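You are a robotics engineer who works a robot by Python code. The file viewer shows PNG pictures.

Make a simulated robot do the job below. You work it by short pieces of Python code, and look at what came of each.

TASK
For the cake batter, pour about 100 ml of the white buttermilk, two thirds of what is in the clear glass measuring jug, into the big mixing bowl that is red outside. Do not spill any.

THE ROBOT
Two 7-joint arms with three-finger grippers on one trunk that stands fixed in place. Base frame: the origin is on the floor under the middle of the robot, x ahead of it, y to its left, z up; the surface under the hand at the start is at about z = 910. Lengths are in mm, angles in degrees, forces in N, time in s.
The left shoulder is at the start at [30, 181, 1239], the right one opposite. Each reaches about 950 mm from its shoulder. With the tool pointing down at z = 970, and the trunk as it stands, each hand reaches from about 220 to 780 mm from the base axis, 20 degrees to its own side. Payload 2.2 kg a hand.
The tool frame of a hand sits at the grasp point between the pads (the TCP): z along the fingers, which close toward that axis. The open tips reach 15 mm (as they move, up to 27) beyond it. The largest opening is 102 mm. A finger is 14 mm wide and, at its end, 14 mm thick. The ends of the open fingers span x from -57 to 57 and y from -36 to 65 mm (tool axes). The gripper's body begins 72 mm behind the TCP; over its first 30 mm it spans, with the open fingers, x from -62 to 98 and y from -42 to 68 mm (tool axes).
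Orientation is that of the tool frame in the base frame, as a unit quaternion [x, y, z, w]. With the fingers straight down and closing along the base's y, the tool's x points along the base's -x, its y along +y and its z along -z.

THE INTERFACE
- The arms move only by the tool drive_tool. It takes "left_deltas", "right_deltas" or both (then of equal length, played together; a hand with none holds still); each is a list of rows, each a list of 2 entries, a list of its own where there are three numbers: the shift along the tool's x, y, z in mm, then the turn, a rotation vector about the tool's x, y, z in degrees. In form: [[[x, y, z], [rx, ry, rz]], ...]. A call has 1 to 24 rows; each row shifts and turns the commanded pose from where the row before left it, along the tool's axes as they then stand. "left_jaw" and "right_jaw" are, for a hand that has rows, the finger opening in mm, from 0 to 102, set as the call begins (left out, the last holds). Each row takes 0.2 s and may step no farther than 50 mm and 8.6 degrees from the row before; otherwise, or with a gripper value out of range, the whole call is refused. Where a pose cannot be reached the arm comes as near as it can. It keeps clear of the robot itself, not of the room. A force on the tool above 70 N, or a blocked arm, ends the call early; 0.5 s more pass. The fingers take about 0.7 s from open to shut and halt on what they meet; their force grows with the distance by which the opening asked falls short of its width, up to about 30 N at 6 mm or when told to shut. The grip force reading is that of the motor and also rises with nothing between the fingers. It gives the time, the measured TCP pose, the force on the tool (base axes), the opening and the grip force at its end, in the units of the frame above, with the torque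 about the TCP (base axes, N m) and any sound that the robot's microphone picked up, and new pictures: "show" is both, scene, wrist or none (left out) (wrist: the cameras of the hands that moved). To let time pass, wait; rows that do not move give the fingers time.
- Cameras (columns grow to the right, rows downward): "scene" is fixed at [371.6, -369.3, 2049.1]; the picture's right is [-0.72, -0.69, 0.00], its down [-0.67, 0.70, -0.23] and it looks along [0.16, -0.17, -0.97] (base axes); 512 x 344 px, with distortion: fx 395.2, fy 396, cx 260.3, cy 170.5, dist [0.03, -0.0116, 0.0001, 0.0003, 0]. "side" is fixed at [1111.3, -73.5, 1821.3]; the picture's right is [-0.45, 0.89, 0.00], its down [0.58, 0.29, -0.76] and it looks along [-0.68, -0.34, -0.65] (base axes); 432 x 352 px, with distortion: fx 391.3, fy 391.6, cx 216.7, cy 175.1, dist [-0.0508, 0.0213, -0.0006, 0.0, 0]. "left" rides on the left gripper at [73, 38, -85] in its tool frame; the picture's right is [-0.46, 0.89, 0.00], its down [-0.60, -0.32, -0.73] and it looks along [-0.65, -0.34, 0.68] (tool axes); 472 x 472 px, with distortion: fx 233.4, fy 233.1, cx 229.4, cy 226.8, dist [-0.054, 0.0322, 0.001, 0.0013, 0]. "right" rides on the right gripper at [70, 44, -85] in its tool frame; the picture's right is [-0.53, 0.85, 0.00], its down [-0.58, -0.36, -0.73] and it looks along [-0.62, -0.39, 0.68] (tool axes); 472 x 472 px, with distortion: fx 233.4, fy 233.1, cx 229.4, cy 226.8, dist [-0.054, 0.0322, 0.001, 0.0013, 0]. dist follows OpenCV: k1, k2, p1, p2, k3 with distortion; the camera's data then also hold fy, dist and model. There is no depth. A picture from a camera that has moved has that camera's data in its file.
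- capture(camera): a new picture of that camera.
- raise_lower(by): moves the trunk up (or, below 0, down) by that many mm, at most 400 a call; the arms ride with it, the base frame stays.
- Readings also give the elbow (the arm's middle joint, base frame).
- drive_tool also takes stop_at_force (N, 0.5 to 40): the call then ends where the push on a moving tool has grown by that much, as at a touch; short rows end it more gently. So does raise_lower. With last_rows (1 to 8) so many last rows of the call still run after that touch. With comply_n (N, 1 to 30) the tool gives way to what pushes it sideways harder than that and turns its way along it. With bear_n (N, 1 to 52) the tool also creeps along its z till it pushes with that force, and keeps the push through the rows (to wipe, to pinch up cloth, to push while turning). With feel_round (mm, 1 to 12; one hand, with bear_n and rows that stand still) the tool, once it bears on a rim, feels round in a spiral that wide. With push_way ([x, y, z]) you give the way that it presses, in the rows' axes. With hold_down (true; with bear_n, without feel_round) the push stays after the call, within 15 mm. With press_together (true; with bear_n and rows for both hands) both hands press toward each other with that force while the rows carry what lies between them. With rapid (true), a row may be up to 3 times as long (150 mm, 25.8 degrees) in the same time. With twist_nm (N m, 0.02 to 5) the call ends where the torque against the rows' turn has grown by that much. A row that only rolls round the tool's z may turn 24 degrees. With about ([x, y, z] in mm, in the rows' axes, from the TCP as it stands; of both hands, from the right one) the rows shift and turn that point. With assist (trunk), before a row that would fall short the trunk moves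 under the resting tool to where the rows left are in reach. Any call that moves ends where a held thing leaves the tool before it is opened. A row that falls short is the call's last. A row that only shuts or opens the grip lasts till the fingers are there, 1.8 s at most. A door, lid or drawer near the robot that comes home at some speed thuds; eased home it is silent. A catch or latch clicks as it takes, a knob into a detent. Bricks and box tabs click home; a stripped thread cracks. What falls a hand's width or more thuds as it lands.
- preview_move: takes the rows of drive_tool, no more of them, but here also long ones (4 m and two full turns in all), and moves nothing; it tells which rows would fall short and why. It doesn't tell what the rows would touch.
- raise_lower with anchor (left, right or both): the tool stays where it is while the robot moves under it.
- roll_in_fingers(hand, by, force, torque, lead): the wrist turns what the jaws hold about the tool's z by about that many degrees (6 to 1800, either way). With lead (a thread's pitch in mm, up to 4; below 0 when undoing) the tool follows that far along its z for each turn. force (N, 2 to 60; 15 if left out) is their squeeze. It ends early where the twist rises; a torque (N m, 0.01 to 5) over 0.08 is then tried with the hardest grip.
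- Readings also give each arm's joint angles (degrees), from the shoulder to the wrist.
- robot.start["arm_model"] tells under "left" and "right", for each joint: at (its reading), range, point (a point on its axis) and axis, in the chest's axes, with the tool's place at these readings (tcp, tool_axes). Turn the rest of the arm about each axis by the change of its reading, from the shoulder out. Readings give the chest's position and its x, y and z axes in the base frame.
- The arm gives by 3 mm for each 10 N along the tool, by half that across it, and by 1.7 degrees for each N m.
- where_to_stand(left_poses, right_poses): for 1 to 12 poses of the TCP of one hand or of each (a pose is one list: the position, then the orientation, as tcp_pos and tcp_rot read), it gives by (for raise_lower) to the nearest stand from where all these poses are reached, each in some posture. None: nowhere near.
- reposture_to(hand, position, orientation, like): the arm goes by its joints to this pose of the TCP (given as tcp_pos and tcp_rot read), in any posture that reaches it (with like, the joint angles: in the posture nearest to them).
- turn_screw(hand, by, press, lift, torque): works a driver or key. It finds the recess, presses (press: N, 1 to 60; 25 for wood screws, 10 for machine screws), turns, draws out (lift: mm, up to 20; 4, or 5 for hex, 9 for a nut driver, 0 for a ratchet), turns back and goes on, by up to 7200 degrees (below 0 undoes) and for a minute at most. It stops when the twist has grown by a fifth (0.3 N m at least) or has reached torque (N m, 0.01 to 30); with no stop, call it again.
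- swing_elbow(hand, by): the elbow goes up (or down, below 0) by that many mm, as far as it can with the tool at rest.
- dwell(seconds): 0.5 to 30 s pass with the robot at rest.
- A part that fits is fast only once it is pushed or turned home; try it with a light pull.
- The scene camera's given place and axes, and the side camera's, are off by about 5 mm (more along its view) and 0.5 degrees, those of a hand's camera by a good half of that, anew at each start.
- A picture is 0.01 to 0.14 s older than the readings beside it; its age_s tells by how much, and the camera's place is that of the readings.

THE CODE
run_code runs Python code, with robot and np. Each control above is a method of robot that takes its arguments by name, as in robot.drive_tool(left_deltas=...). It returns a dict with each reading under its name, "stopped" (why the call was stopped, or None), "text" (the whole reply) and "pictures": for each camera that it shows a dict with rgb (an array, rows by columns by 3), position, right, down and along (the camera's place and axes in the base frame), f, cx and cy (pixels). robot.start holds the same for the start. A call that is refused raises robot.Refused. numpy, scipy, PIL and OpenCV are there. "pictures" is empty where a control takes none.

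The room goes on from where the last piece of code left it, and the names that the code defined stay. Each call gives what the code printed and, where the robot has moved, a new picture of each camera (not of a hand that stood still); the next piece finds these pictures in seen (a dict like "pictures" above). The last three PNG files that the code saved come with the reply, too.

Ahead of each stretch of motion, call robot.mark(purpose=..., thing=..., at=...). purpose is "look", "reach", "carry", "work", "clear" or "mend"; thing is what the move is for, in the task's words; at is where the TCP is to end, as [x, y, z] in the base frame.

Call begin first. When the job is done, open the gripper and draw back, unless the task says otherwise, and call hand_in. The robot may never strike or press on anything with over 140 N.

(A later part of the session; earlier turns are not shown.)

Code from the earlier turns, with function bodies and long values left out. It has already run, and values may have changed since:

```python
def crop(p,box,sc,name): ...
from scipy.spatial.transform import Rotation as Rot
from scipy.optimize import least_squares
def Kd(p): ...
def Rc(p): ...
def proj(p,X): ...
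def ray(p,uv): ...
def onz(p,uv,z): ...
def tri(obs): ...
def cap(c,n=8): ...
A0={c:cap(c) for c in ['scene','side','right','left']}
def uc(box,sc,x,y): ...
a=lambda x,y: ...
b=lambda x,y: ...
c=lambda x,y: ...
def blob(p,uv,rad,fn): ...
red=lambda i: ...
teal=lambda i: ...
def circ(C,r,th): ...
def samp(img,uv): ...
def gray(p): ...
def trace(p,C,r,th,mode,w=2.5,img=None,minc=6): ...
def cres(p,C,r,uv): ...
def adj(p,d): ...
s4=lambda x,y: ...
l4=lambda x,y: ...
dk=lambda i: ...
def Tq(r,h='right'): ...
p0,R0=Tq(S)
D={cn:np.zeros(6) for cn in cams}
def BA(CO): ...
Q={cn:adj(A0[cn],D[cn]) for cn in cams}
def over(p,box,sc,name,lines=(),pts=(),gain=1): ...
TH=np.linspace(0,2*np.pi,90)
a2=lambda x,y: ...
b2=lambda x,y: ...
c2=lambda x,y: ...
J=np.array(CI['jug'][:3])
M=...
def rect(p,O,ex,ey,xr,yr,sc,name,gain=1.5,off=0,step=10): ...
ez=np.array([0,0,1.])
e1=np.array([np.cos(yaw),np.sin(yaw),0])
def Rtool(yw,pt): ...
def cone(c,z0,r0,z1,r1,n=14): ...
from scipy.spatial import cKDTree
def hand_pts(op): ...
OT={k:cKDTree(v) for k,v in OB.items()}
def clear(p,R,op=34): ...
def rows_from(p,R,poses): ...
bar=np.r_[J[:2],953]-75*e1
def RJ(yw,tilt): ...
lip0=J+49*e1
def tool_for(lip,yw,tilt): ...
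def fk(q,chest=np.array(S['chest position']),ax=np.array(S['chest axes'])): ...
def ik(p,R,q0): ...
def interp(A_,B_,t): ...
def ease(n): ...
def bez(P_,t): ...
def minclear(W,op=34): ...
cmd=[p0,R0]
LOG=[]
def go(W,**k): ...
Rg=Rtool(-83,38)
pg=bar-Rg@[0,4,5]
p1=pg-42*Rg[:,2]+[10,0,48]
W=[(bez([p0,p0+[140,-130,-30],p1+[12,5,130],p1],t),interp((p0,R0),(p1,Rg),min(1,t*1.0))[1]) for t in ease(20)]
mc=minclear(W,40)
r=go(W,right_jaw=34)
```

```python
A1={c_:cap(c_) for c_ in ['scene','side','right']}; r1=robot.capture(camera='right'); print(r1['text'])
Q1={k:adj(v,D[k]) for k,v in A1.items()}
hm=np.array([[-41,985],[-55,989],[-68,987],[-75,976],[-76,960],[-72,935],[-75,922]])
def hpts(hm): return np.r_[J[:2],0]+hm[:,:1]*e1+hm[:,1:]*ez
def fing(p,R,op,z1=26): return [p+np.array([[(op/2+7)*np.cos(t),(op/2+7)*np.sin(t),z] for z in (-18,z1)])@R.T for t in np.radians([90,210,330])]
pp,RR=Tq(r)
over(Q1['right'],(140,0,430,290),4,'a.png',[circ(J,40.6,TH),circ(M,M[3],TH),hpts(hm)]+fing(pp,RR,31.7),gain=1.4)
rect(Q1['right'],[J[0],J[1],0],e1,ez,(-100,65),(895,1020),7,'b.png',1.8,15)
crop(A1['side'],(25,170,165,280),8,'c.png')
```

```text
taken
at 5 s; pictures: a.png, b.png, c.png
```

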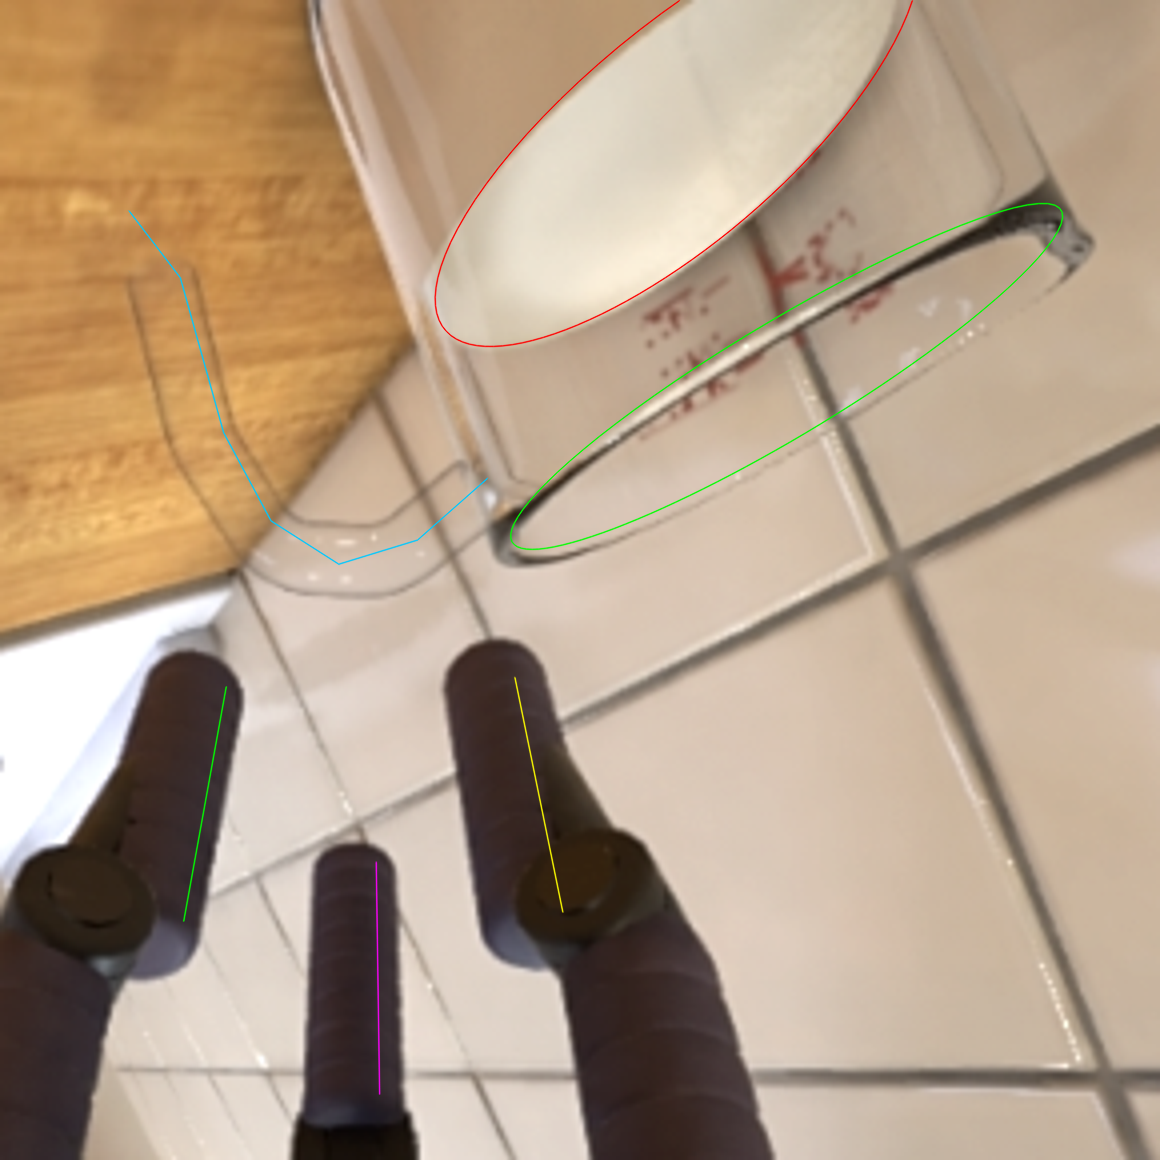

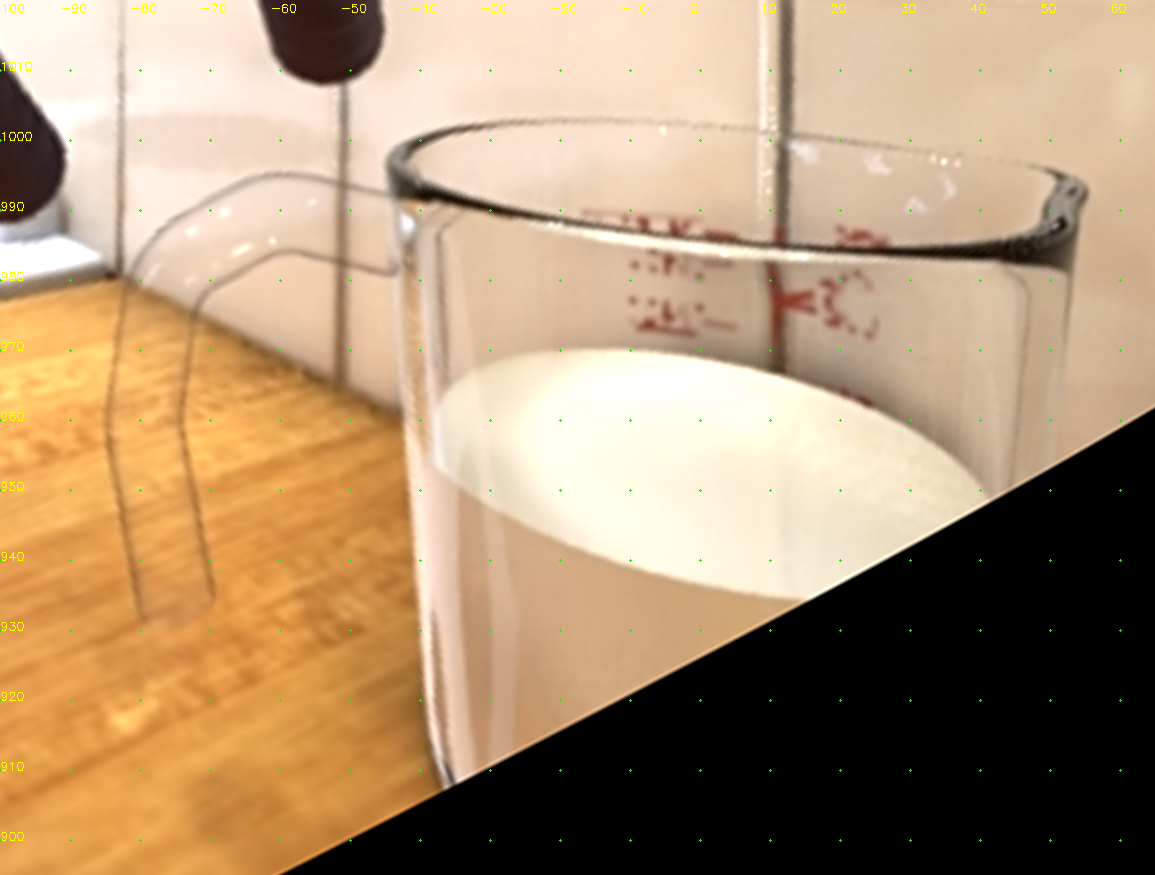

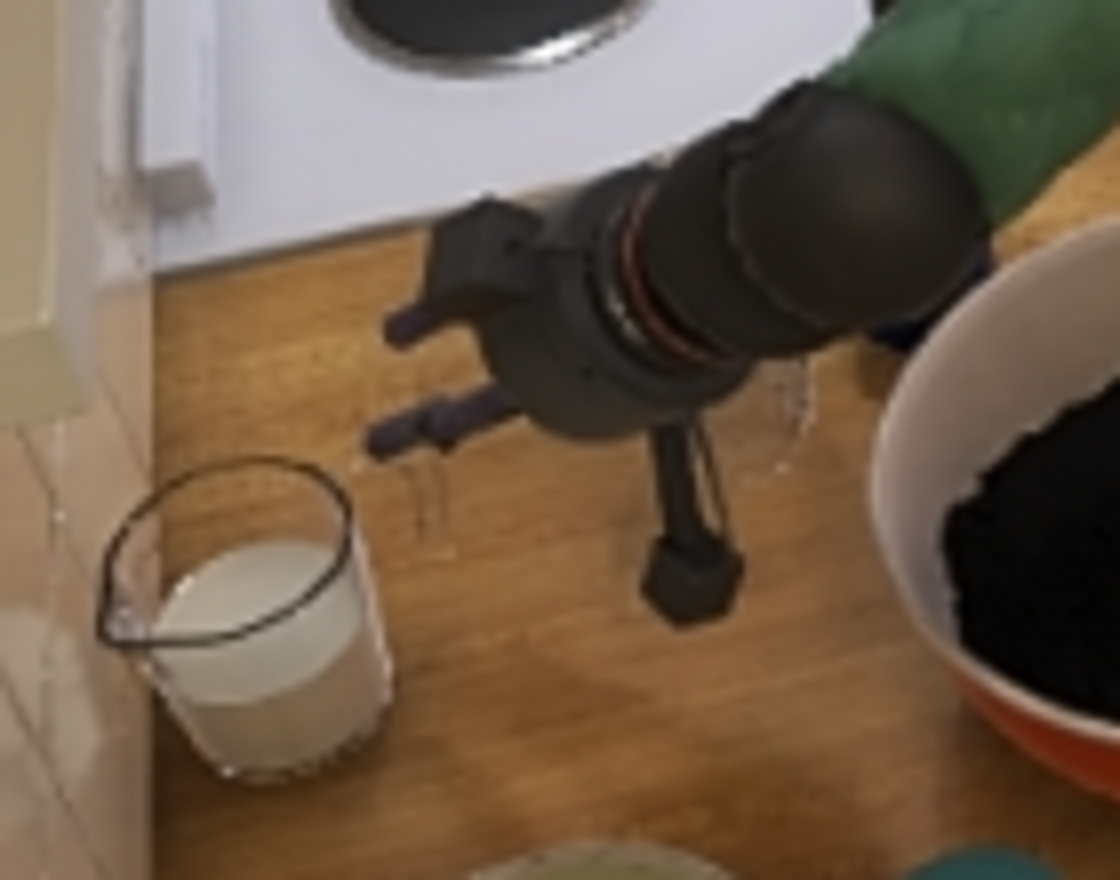

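```python
def to_tool(p,pose):
    q=dict(p); q['position']=pose[1].T@(p['position']-pose[0])
    for k in ['right','down','along']: q[k]=pose[1].T@p[k]
    return q
T0=to_tool(A0['right'],(p0,R0)); T1=to_tool(A1['right'],(pp,RR)); pose1=(pp,RR)
print(T0['position'],T1['position'],Rc(T0),Rc(T1))
def sil(p,rho,an,side,zs,rf=7):
    c_=rho*np.array([np.cos(an),np.sin(an)]); v=p['position'][:2]-c_; d=np.linalg.norm(v); b0=np.arctan2(v[1],v[0])+side*np.arccos(rf/d)
    q=c_+rf*np.array([np.cos(b0),np.sin(b0)]); return np.c_[np.tile(q,(len(zs),1)),zs]
def trace_line(p,X,w=5):
    g=np.log(gray(p)+15); u=proj(p,X); t=u[-1]-u[0]; t/=np.linalg.norm(t); n=np.array([t[1],-t[0]])
    s=np.arange(-w,w+.01,.05); U=u[:,None]+n*s[None,:,None]; g=gray(p)
    sc=np.abs(samp(g,U-.7*n)-samp(g,U+.7*n)); k=sc.argmax(1); ok=(sc.max(1)>12)&(k>0)&(k<len(s)-1)
    return U[np.arange(len(k)),k][ok]
d0=D['right']+[2.3,0,0,0,0,0]; FS=[]
for T,op in [(T0,101),(T1,33)]:
    for an in np.radians([90,210,330]):
        for sd in (1,-1):
            uv=trace_line(adj(T,d0),sil(adj(T,d0),op/2+7,an,sd,np.linspace(-8,10,8)+(0 if op>50 else 11)),4)
            if len(uv): FS.append((T,op,an,sd,uv))
def fres(d,e):
    r=[]
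    for T,op,an,sd,uv in FS:
        q=adj(T,d); c_=(op/2+7+(e[0] if op>50 else e[1]))*np.array([np.cos(an),np.sin(an)]); v=ray(q,uv)[:,:2]; v/=np.linalg.norm(v,axis=1)[:,None]; w=c_-q['position'][:2]
        r.append(np.abs(v[:,0]*w[1]-v[:,1]*w[0])-e[2])
    return np.concatenate(r)
s=least_squares(lambda x:np.r_[fres(x[:6],x[6:])/.3,x[:3]/2,(x[3:6]-D['right'][3:])/.15,x[6:8]/1,(x[8]-7)/.3],np.r_[d0,0,0,7],loss='soft_l1')
print(s.x,np.median(np.abs(fres(s.x[:6],s.x[6:]))),np.sqrt(np.diag(np.linalg.inv(s.jac.T@s.jac))))
dR=s.x[:6]; eF=s.x[6:]
over(adj(T1,dR),(130,140,330,300),5,'a.png',[sil(adj(T1,dR),23.5+eF[1],an,sd,np.linspace(-18,26,5),eF[2]) for an in np.radians([90,210,330]) for sd in (1,-1)]+[circ([(23.5+eF[1])*np.cos(an),(23.5+eF[1])*np.sin(an),26],7,TH) for an in np.radians([90,210,330])],gain=1.5)
over(adj(T0,dR),(40,120,420,350),3,'b.png',[sil(adj(T0,dR),57.5+eF[0],an,sd,np.linspace(-28,15,5),eF[2]) for an in np.radians([90,210,330]) for sd in (1,-1)]+[circ([(57.5+eF[0])*np.cos(an),(57.5+eF[0])*np.sin(an),15],7,TH) for an in np.radians([90,210,330])],gain=1.5)
```

```text
[ 71.47  43.67 -84.57] [ 69.91  42.93 -85.18] [[-0.53  0.85 -0.  ]
 [-0.58 -0.36 -0.73]
 [-0.62 -0.39  0.68]] [[-0.53  0.85  0.  ]
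 [-0.58 -0.36 -0.73]
 [-0.62 -0.39  0.69]]
[ 2.76  0.23  0.22 -0.17 -0.    0.03  0.04 -0.04  6.74] 0.11202769357134601 [0.29 1.66 1.6  0.19 0.12 0.11 0.76 0.32 0.1 ]
at 5 s; pictures: a.png, b.png
```

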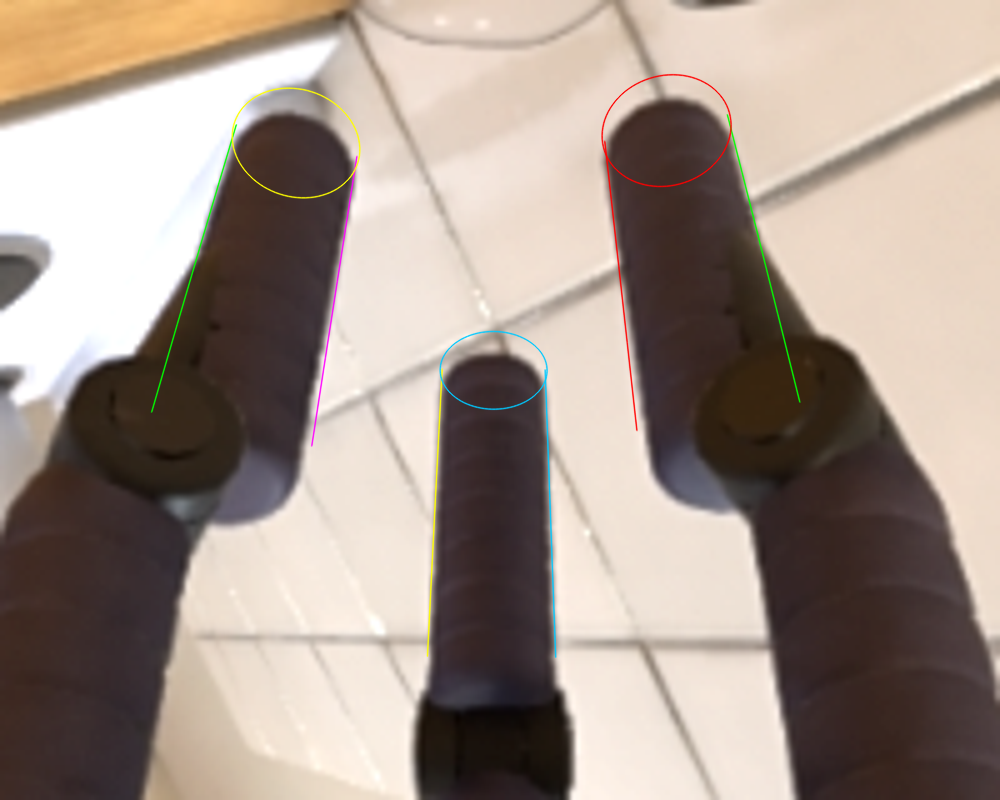

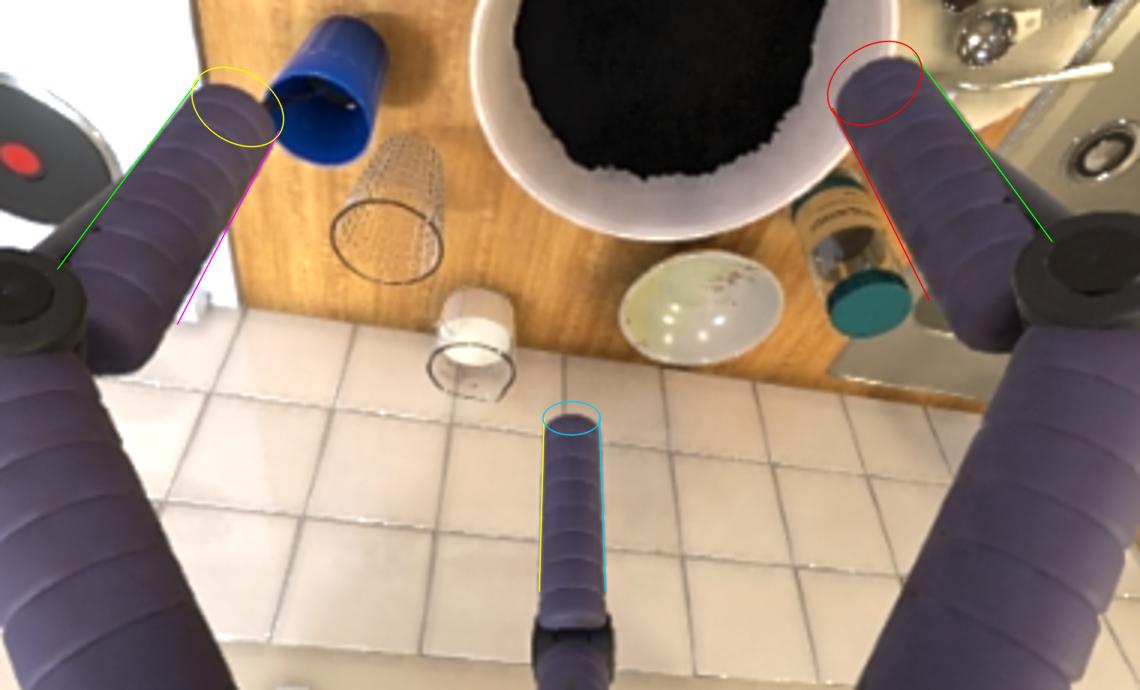

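```python
yaw=np.radians(-11); e1=np.array([np.cos(yaw),np.sin(yaw),0])
hm_old=np.array([[-45,986.7],[-60,989.7],[-68,987],[-76,981],[-78,971],[-79.3,959],[-77.3,945],[-74.7,932.5]])
huv=proj(Q1['right'],hpts(hm_old))
TC=adj(T1,dR)
def from_tool(T,pose,img):
    q=dict(img); q['position']=pose[0]+pose[1]@T['position']
    for k in ['right','down','along']: q[k]=pose[1]@T[k]
    return q
C1=from_tool(TC,pose1,A1['right'])
M1=M.copy()
for it in range(2):
    mo=trace(C1,M1,M1[3],np.radians(np.r_[np.arange(120,330,5.)]),'fall',6 if it==0 else 3,img=C1['f32'][...,2]-.5*C1['f32'][...,0],minc=3)
    s=least_squares(lambda x:np.r_[cres(C1,x,x[3],mo),(x[3]-36.5)*10],M1,loss='soft_l1',f_scale=.3); M1=s.x; print(M1,len(mo),np.median(np.abs(s.fun)))
def onplane(p,uv,O,n):
    v=ray(p,uv); t=((np.array(O)-p['position'])@n)/(v@n); return p['position']+v*t[:,None]
off=M1[:3]-M[:3]; LL=[]
for yw in [-8,-11,-14]:
    Rj=RJ(yw,0); H=onplane(C1,huv,M1[:3],Rj[:,1]); print(yw,((H-np.r_[M1[:2],0])@Rj)[:,[0,2]].round(1).tolist()); LL.append(H-off)
over(Q['scene'],(280,75,320,115),22,'a.png',LL,gain=1.8);over(Q['side'],(55,212,95,252),22,'b.png',LL,gain=1.5);over(Q['right'],(172,203,212,243),22,'c.png',LL,gain=1.6)
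```

```text
[ 680.91 -792.44  960.59   36.5 ] 36 0.29913559776106047
[ 681.9  -797.65  958.76   36.5 ] 41 0.21350827200606287
-8 [[-43.3, 988.7], [-58.4, 991.6], [-66.6, 988.7], [-74.7, 982.4], [-76.8, 972.2], [-78.1, 959.8], [-76.1, 945.6], [-73.4, 932.8]]
-11 [[-43.7, 989.4], [-58.7, 992.4], [-66.6, 989.7], [-74.6, 983.7], [-76.6, 973.7], [-77.9, 961.7], [-75.9, 947.7], [-73.3, 935.2]]
-14 [[-44.2, 990.0], [-59.0, 993.1], [-66.9, 990.6], [-74.7, 984.9], [-76.6, 975.2], [-77.9, 963.6], [-75.9, 949.9], [-73.4, 937.7]]
at 5 s; pictures: a.png, b.png, c.png
```

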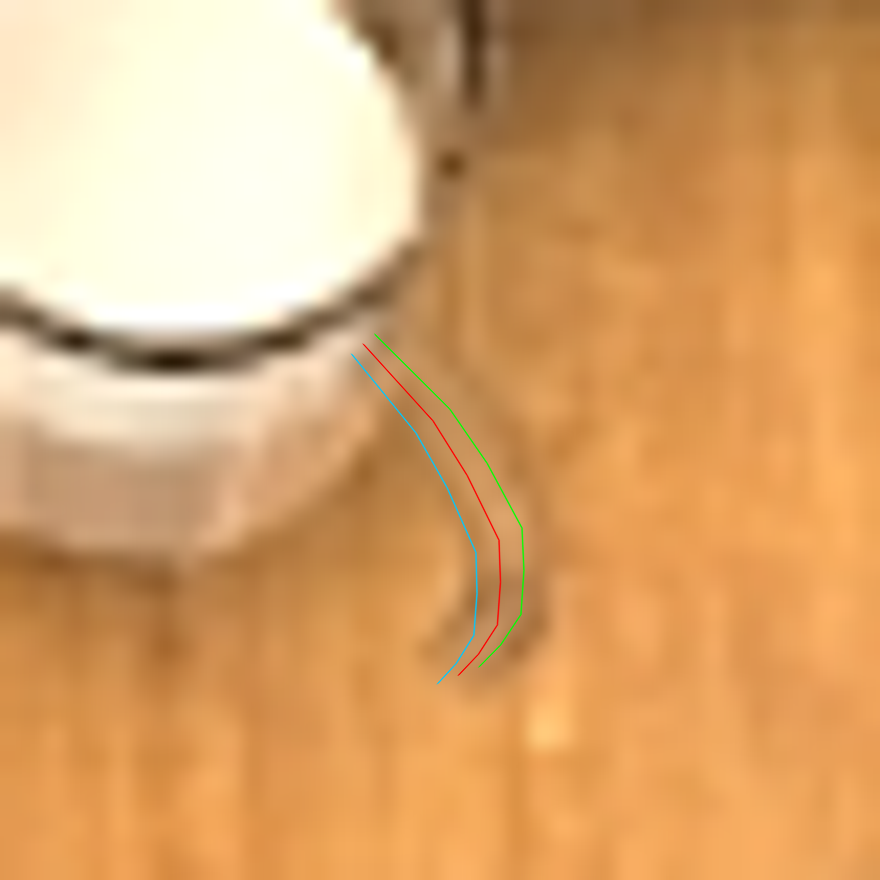

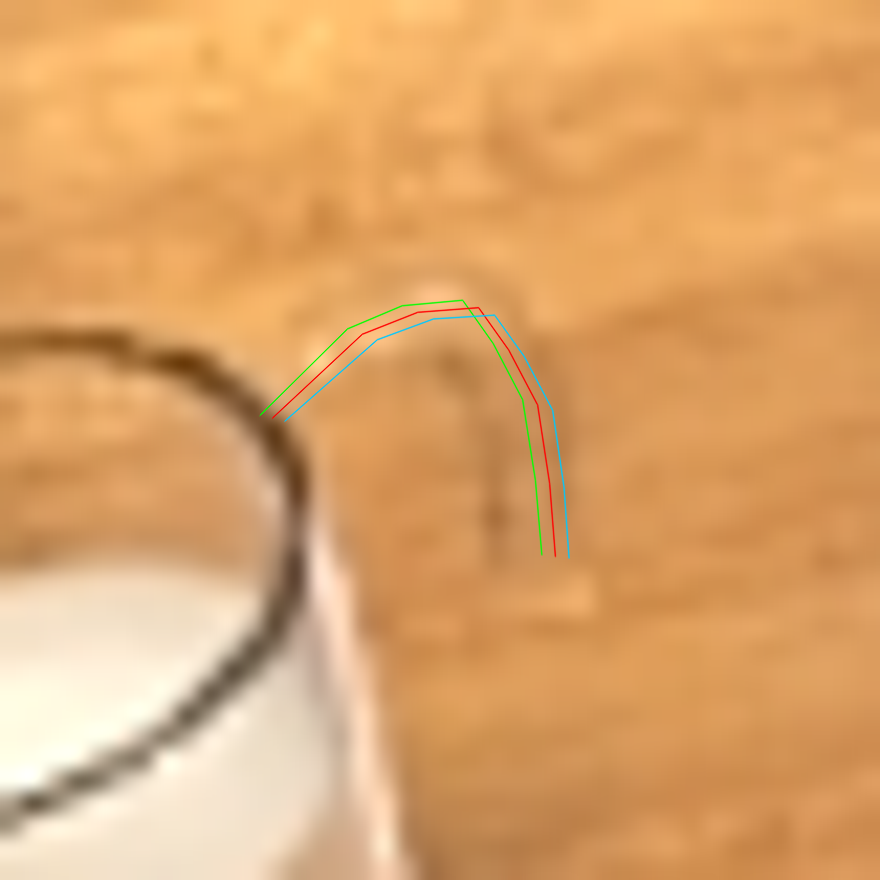

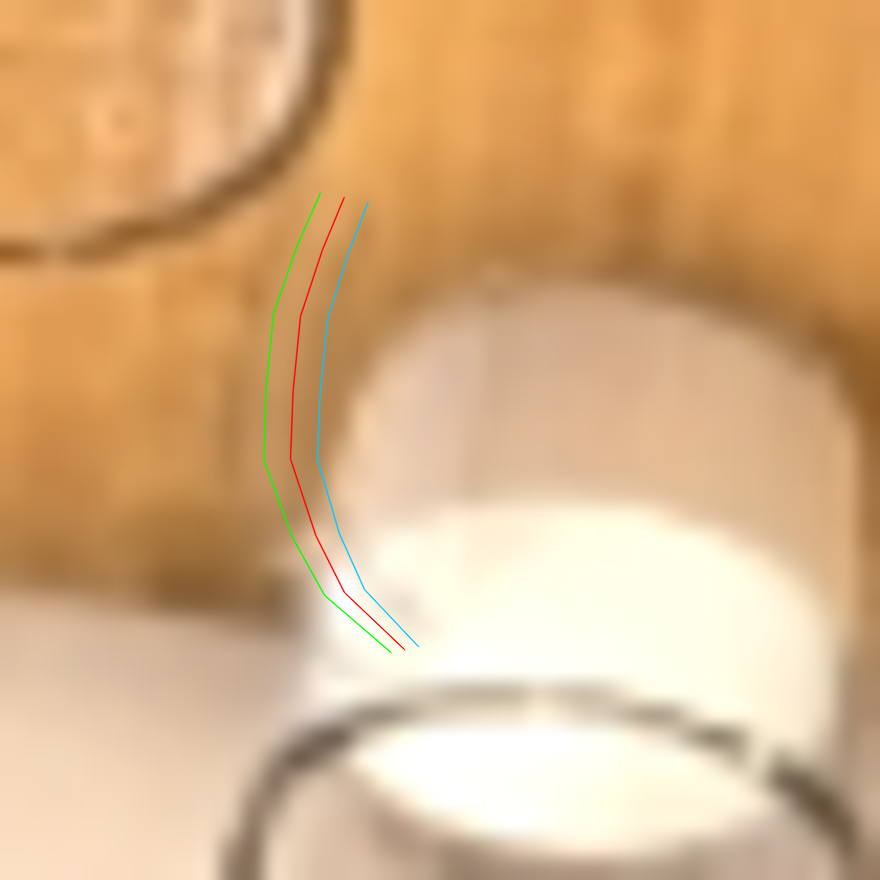

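```python
JY=-8.5; Rj=RJ(JY,0)
H=onplane(C1,huv,M1[:3],Rj[:,1]); HJ=(H-M1[:3])@Rj   # handle in jug frame, origin at milk centre
print(HJ)
# commanded-frame jug origin
Mc=M1[:3]-(pose1[0]-cmd[0]); print(Mc)
def tube(H,r=5.3):
    pts=np.concatenate([np.linspace(u,v,10) for u,v in zip(H,H[1:])]); d=np.random.RandomState(0).randn(150,3); d/=np.linalg.norm(d,axis=1)[:,None]
    return (pts[:,None]+r*d).reshape(-1,3)
OT['handle']=cKDTree(tube(Mc+HJ@Rj.T)); OT['jug']=cKDTree(cone(Mc,911,38,995,42.5))
kink=Mc+Rj@[-78,0,0]; pg=kink-Rg@[0,2.7,2]; print(pg,clear(pg,Rg,33))
p2=pg-36*Rg[:,2]
W=[(bez([cmd[0],pg-44*Rg[:,2]+[3,0,22],pg-46*Rg[:,2],p2],t),Rg) for t in ease(7)]
mc=minclear(W,33); print(mc); assert min(mc.values())>3
r=go(W)
A2={'right':cap('right')}; pose2=Tq(r); C2=from_tool(TC,pose2,A2['right']); print(to_tool(A2['right'],pose2)['position'])
def fitmilk(C,M0,rng=np.arange(120,330,5.)):
    M_=np.array(M0,float)
    for it in range(4):
        mo=trace(C,M_,M_[3],np.radians(rng),'fall',5 if it==0 else 3,img=C['f32'][...,2]-.5*C['f32'][...,0],minc=3)
        s=least_squares(lambda x:np.r_[cres(C,x,x[3],mo),(x[3]-36.5)*10],M_,loss='soft_l1',f_scale=.3); M_=s.x
    print(M_,len(mo),np.median(np.abs(s.fun))); return M_
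over(C2,(170,0,472,300),4,'a.png',[circ(M1[:3]+[0,0,38.2],40.6,TH),circ(M1,36.5,TH),M1[:3]+HJ@Rj.T],gain=1.4)
rect(C2,[M1[0],M1[1],0],Rj[:,0],ez,(-100,65),(895,1020),7,'b.png',1.8,15)
```

```text
[[-43.36  -0.    30.08]
 [-58.47   0.    32.94]
 [-66.57  -0.    30.1 ]
 [-74.71   0.    23.89]
 [-76.75  -0.    13.66]
 [-78.07  -0.     1.4 ]
 [-76.02  -0.   -12.85]
 [-73.36  -0.   -25.53]]
[ 683.12 -797.87  955.3 ]
[ 603.1  -785.1   956.53] {'tum': 13.0, 'bowl': 25.5, 'blue': 109.8, 'spoon': 154.2, 'sbowl': 40.8, 'jar': 138.1, 'jug': 7.9, 'handle': 5.2, 'top': np.float64(8.0)}
{'tum': 14.4, 'bowl': 19.5, 'blue': 109.8, 'spoon': 156.9, 'sbowl': 39.7, 'jar': 118.5, 'jug': 14.4, 'handle': 5.1, 'top': np.float64(30.1)}
t 6.9 stop None pos [ 598.9 -757.   981.3] err [-0.74 -0.05  2.61] [-0.19  0.06 -0.  ] F [-0.5, 0.8, -0.9] T [-0.01, -0.02, -0.01] op 31.7 0.0
[ 69.37  42.6  -86.21]
at 7 s; pictures: scene, right, side, a.png, b.png
```

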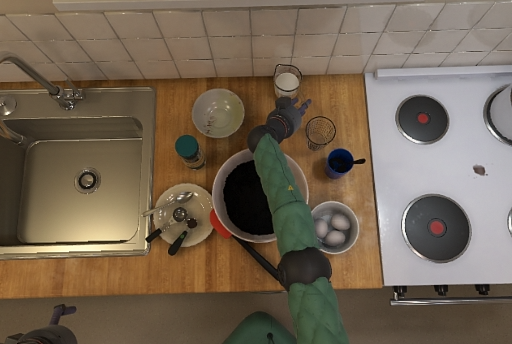

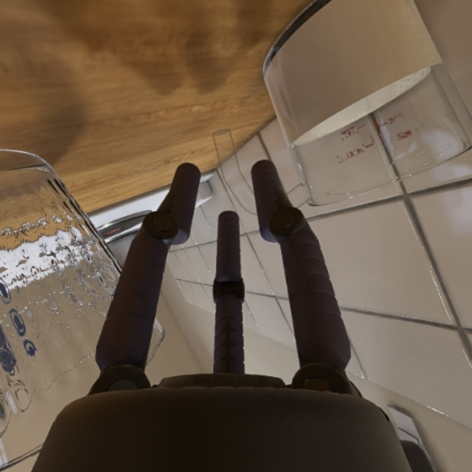

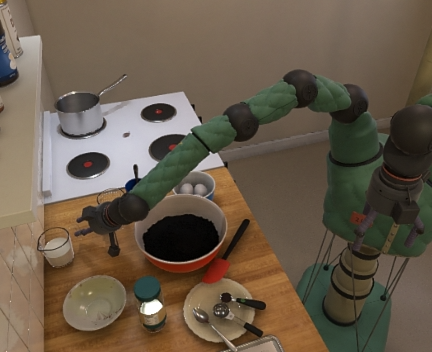

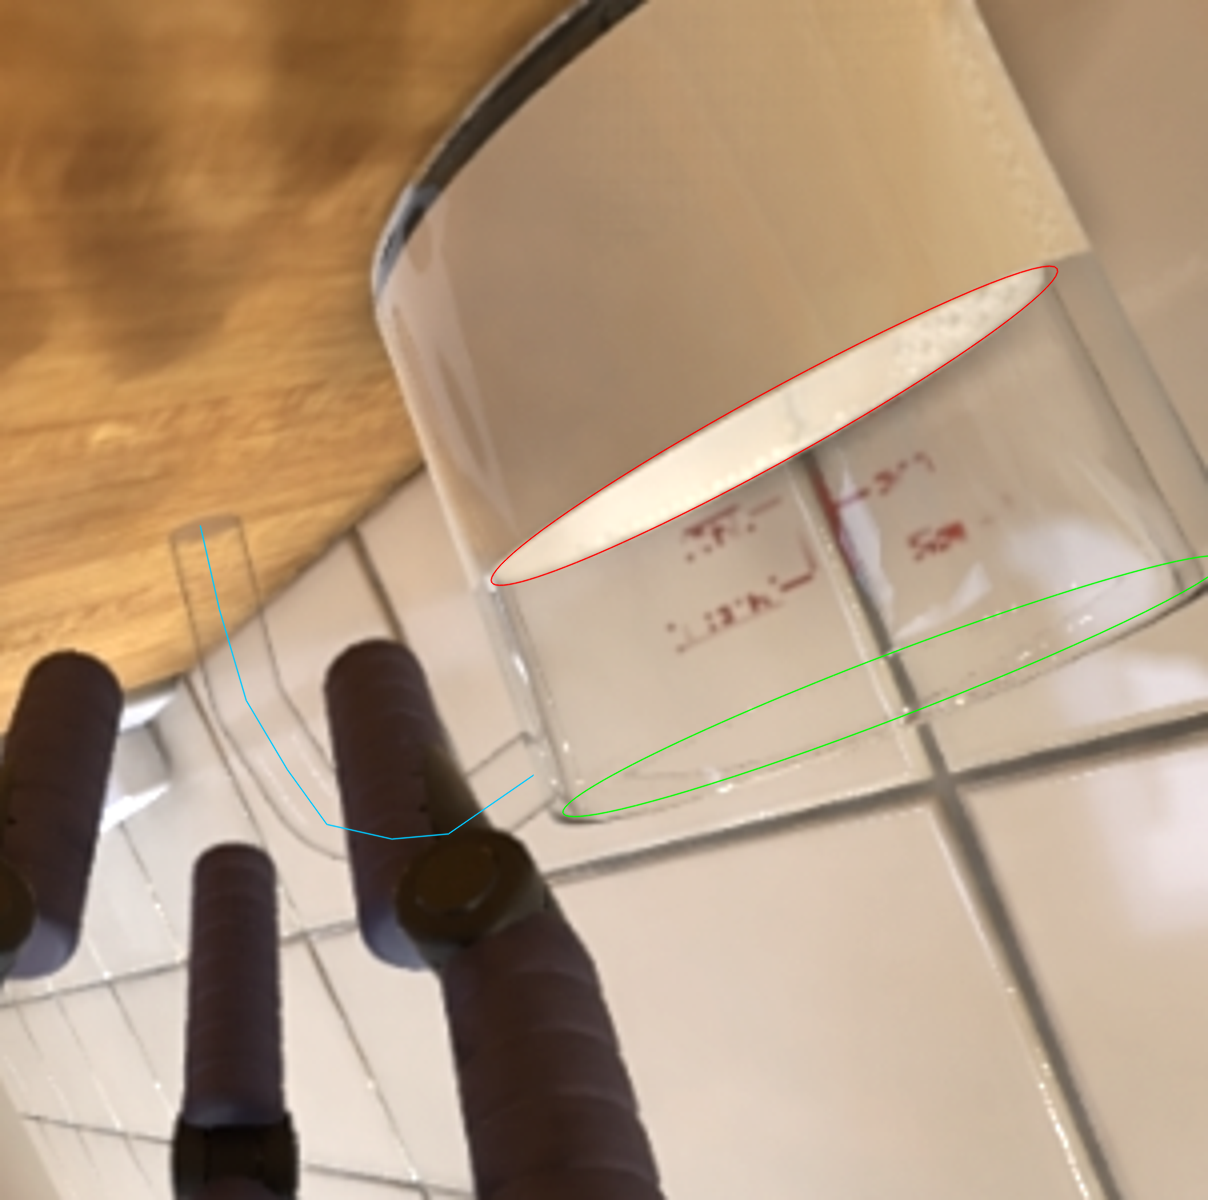

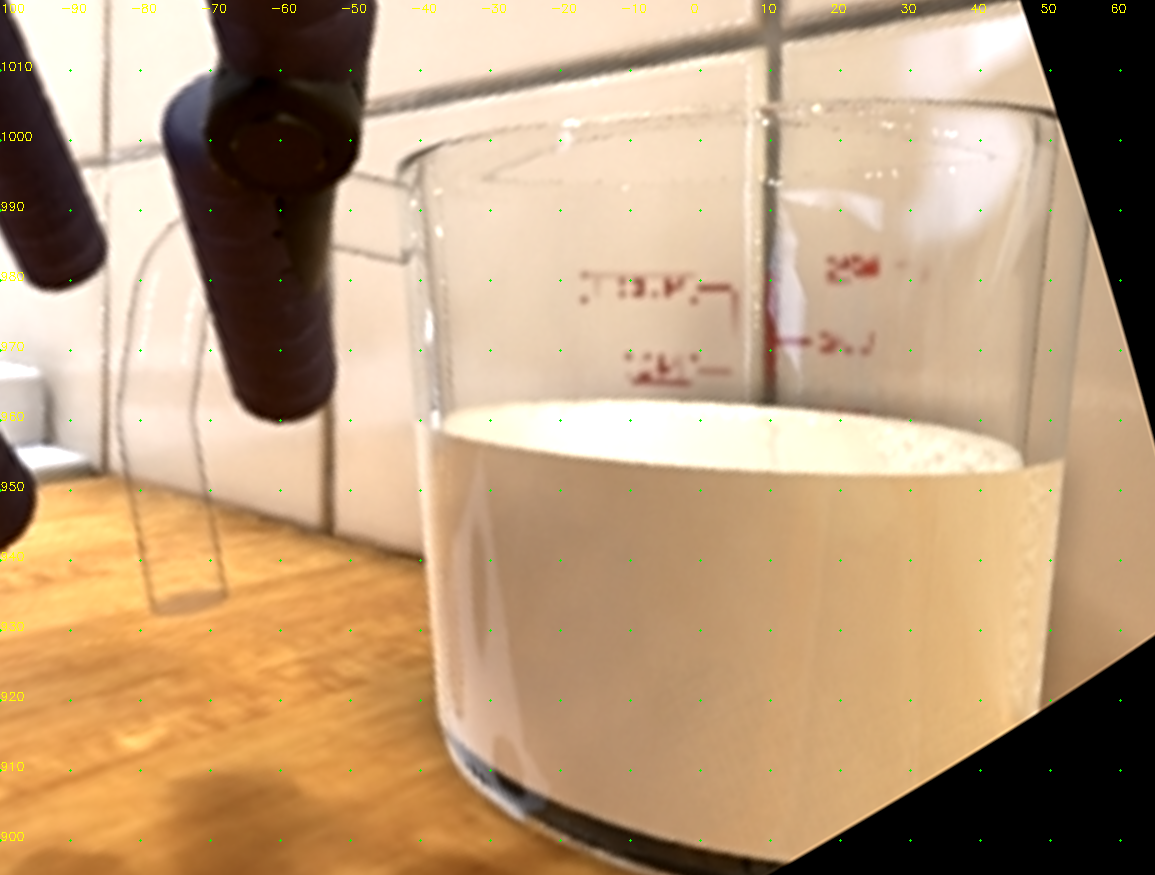

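```python
Mc=M1[:3]-(pose2[0]-cmd[0]); kink=Mc+Rj@[-78,0,0]; pg=kink-Rg@[0,2.7,2]; print(pg)
W=[interp(cmd,(pg,Rg),t) for t in ease(6)]
r=go(W)
assert r['stopped'] is None and np.linalg.norm(r['right_wrist_force'])<4
A3=cap('right'); pose3=Tq(r); C3=from_tool(TC,pose3,A3)
over(C3,(170,0,472,300),4,'a.png',[circ(M1[:3]+[0,0,38.2],40.6,TH),circ(M1,36.5,TH),M1[:3]+HJ@Rj.T],gain=1.4)
print((M1[:3]+HJ@Rj.T-pose3[0])@pose3[1])
```

```text
[ 602.63 -784.84  957.38]
t 8.7 stop None pos [ 602.5 -785.2  959.1] err [-0.13 -0.36  1.72] [-0.19  0.06 -0.  ] F [0.4, -0.2, -0.3] T [-0.03, -0.02, 0.0] op 31.7 0.0
[[-29.94  35.47 -10.01]
 [-29.71  20.91 -14.94]
 [-26.13  13.1  -14.91]
 [-19.88   5.26 -12.81]
 [-11.47   3.32  -6.97]
 [ -1.56   2.06   0.28]
 [  9.36   4.06   9.44]
 [ 18.94   6.64  17.78]]
at 9 s; pictures: scene, right, side, a.png
```

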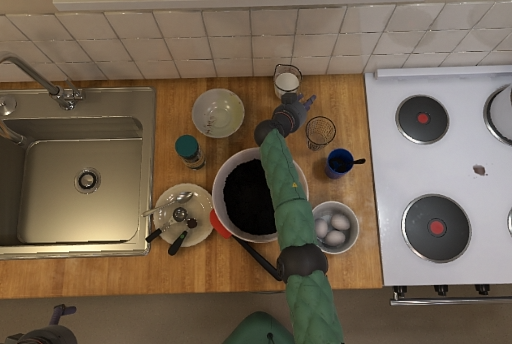

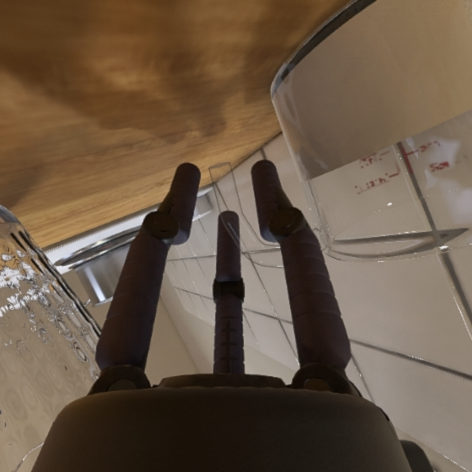

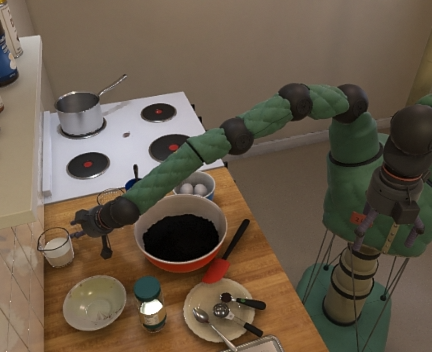

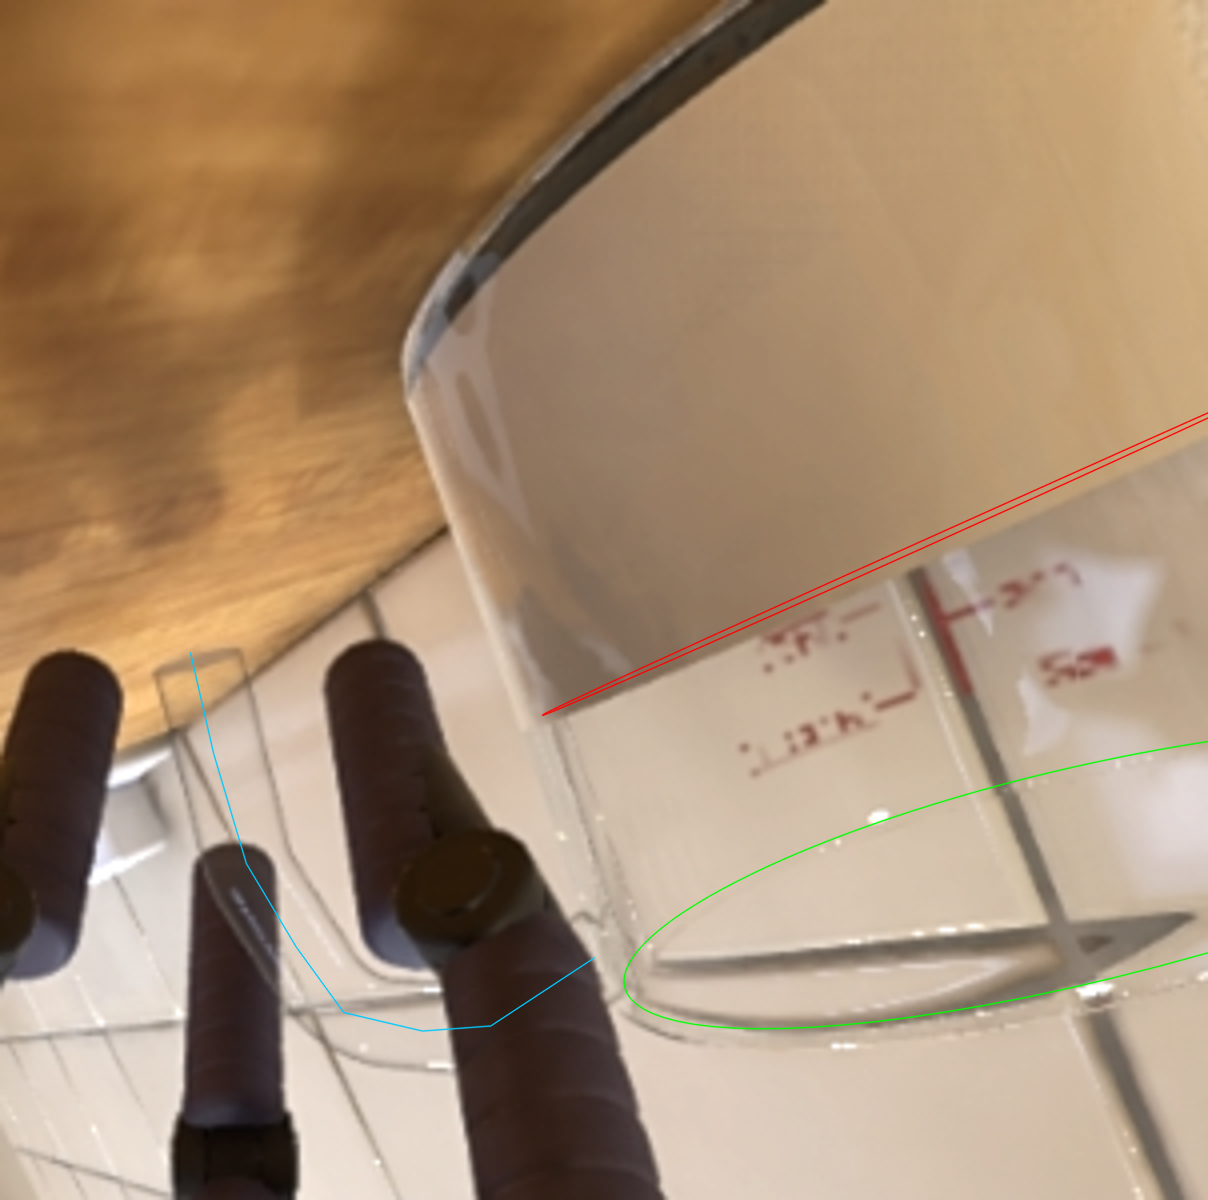

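```python
r=go([tuple(cmd)],right_jaw=0); print(r['text'])
A4=cap('right'); pose4=Tq(r); C4=from_tool(TC,pose4,A4)
over(C4,(170,0,472,300),4,'a.png',[circ(M1[:3]+[0,0,38.2],40.6,TH),circ(M1,36.5,TH),M1[:3]+HJ@Rj.T],gain=1.4)
```

```text
t 10.3 stop None pos [ 602.4 -784.1  959.5] err [-0.23  0.74  2.12] [ 0.22  0.45 -0.18] F [0.6, -0.3, -0.5] T [0.04, 0.13, -0.02] op 12.7 30.2
time: 10.3
left_tcp_pos: [528.6, -22.6, 1261.5]
left_tcp_rot: [0.0, 1.0, 0.001, -0.001]
left_wrist_force: [-0.1, 0.5, -0.2]
left_mean force: [-0.04, 0.15, -0.03]
left_ft_torque: [0.03, -0.03, -0.02]
left_opening: 100.1
left_grasp_force: 0.1
left_joint angles: [-29.2, 30.1, 7.9, 78.1, -18.1, 74.7, 35.7]
left_elbow: [237.4, 168.9, 1548.7]
right_tcp_pos: [602.4, -784.1, 959.5]
right_tcp_rot: [0.596, 0.674, -0.292, 0.324]
right_wrist_force: [0.6, -0.3, -0.5]
right_mean force: [0.34, 0.0, 0.12]
right_ft_torque: [0.04, 0.13, -0.02]
right_opening: 12.7
right_grasp_force: 30.2
right_joint angles: [39.0, 63.7, 19.1, 21.6, -78.9, 43.6, 89.5]
right_elbow: [308.9, -416.9, 1225.8]
right joints allow a turn about the tool's z of: [90.0, -270.0]
trunk travel left (down, up): [-323.0, 217.0]
chest position: [5.3, -3.1, 1238.2]
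chest axes: [[1.0, 0.0, -0.0039], [0.0, 1.0, 0.0024], [0.0039, -0.0024, 1.0]]
at 10 s; pictures: scene, right, side, a.png
```

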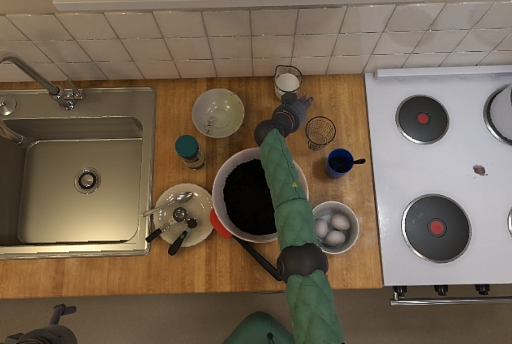

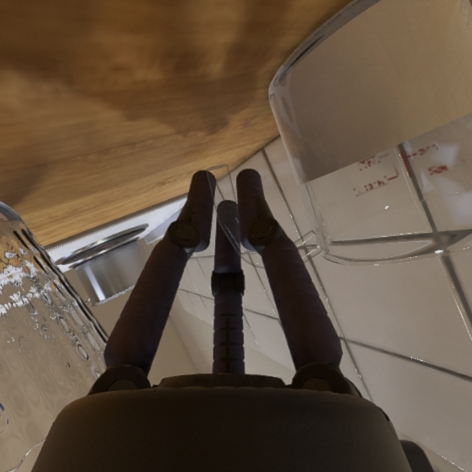

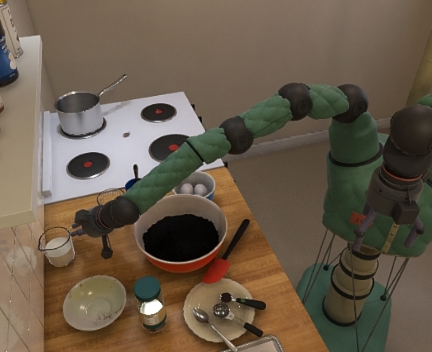

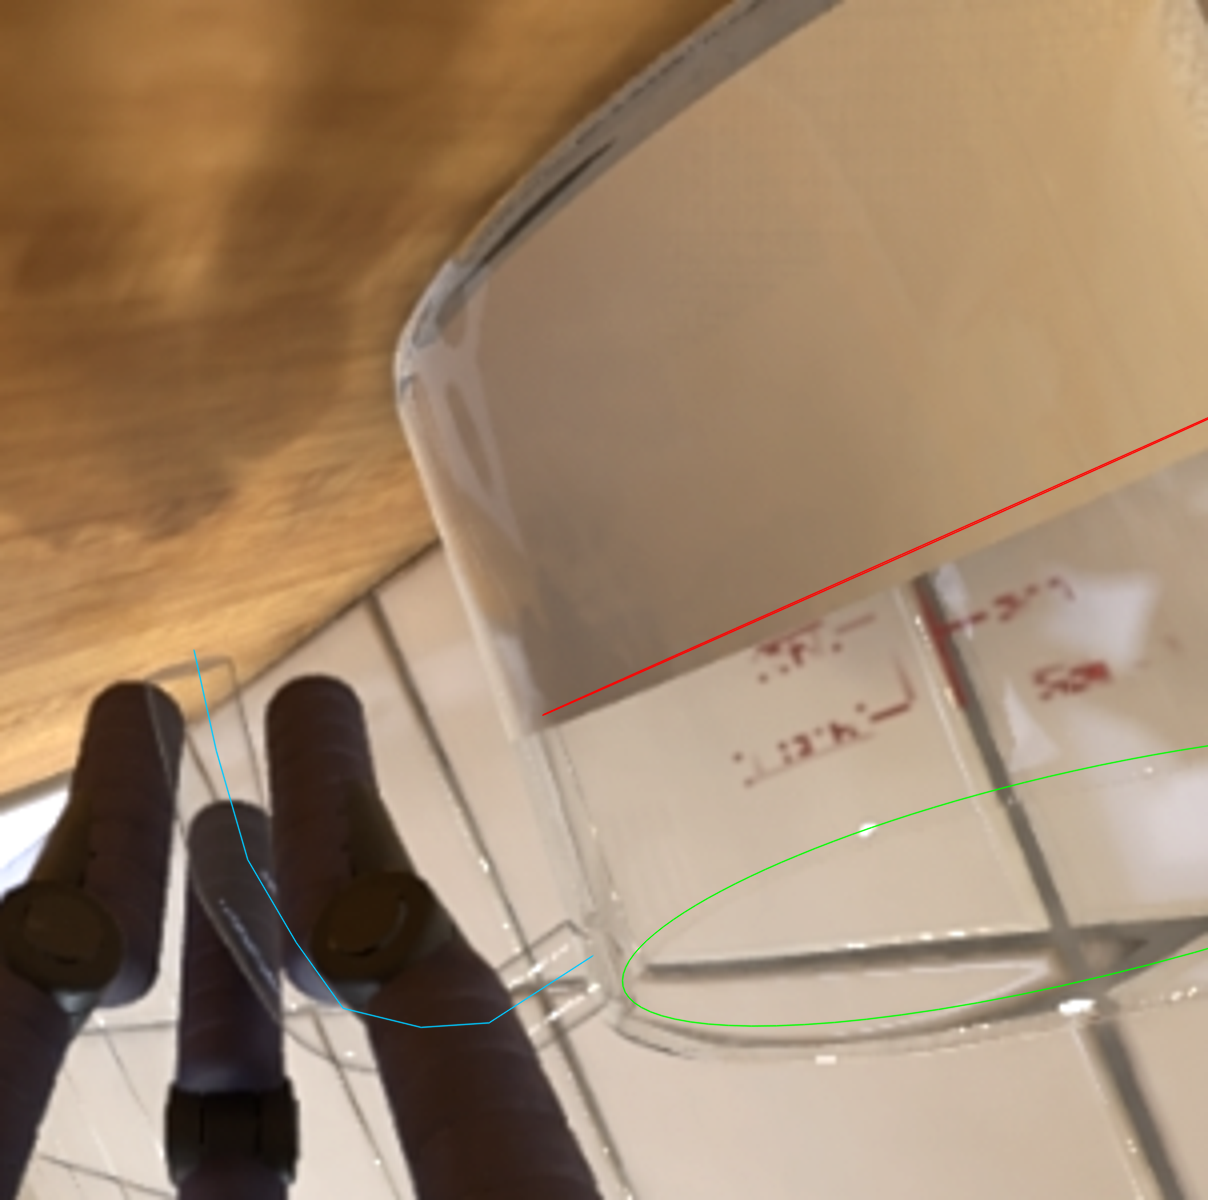

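```python
robot.mark(purpose='carry',thing='glass measuring jug of buttermilk',at=[410,-510,1130])
W=[interp(cmd,(pg+[0,8,28],Rg),t) for t in ease(5)]
r=go(W); print(r['text'])
A5=cap('right'); pose5=Tq(r)
im=np.concatenate([A4['rgb'][0:300,170:472],A5['rgb'][0:300,170:472]],1); crop(np.clip(im*1.4,0,255).astype(np.uint8),(0,0,604,300),3,'a.png')
```

```text
t 11.7 stop None pos [ 600.5 -777.5  989. ] err [-2.13 -0.66  3.62] [-0.14  0.36  0.04] F [-0.1, 0.7, -4.9] T [0.06, 0.34, 0.0] op 12.7 30.3
time: 11.7
left_tcp_pos: [528.6, -22.5, 1261.6]
left_tcp_rot: [0.0, 1.0, 0.001, -0.001]
left_wrist_force: [-0.9, 0.1, -0.1]
left_ft_torque: [0.0, -0.01, 0.0]
left_opening: 100.1
left_grasp_force: 0.0
left_joint angles: [-29.2, 30.0, 7.9, 78.1, -18.1, 74.7, 35.7]
left_elbow: [237.4, 168.9, 1548.7]
right_tcp_pos: [600.5, -777.5, 989.0]
right_tcp_rot: [0.594, 0.674, -0.293, 0.327]
right_wrist_force: [-0.1, 0.7, -4.9]
right_ft_torque: [0.06, 0.34, 0.0]
right_opening: 12.7
right_grasp_force: 30.3
right_joint angles: [37.9, 56.9, 23.5, 24.6, -79.7, 44.5, 90.8]
right_elbow: [305.7, -412.7, 1255.1]
right joints allow a turn about the tool's z of: [90.0, -270.0]
trunk travel left (down, up): [-323.0, 217.0]
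chest position: [5.3, -3.3, 1238.2]
chest axes: [[1.0, 0.0, -0.0039], [0.0, 1.0, 0.0025], [0.0039, -0.0025, 1.0]]
at 12 s; pictures: scene, right, side, a.png
```

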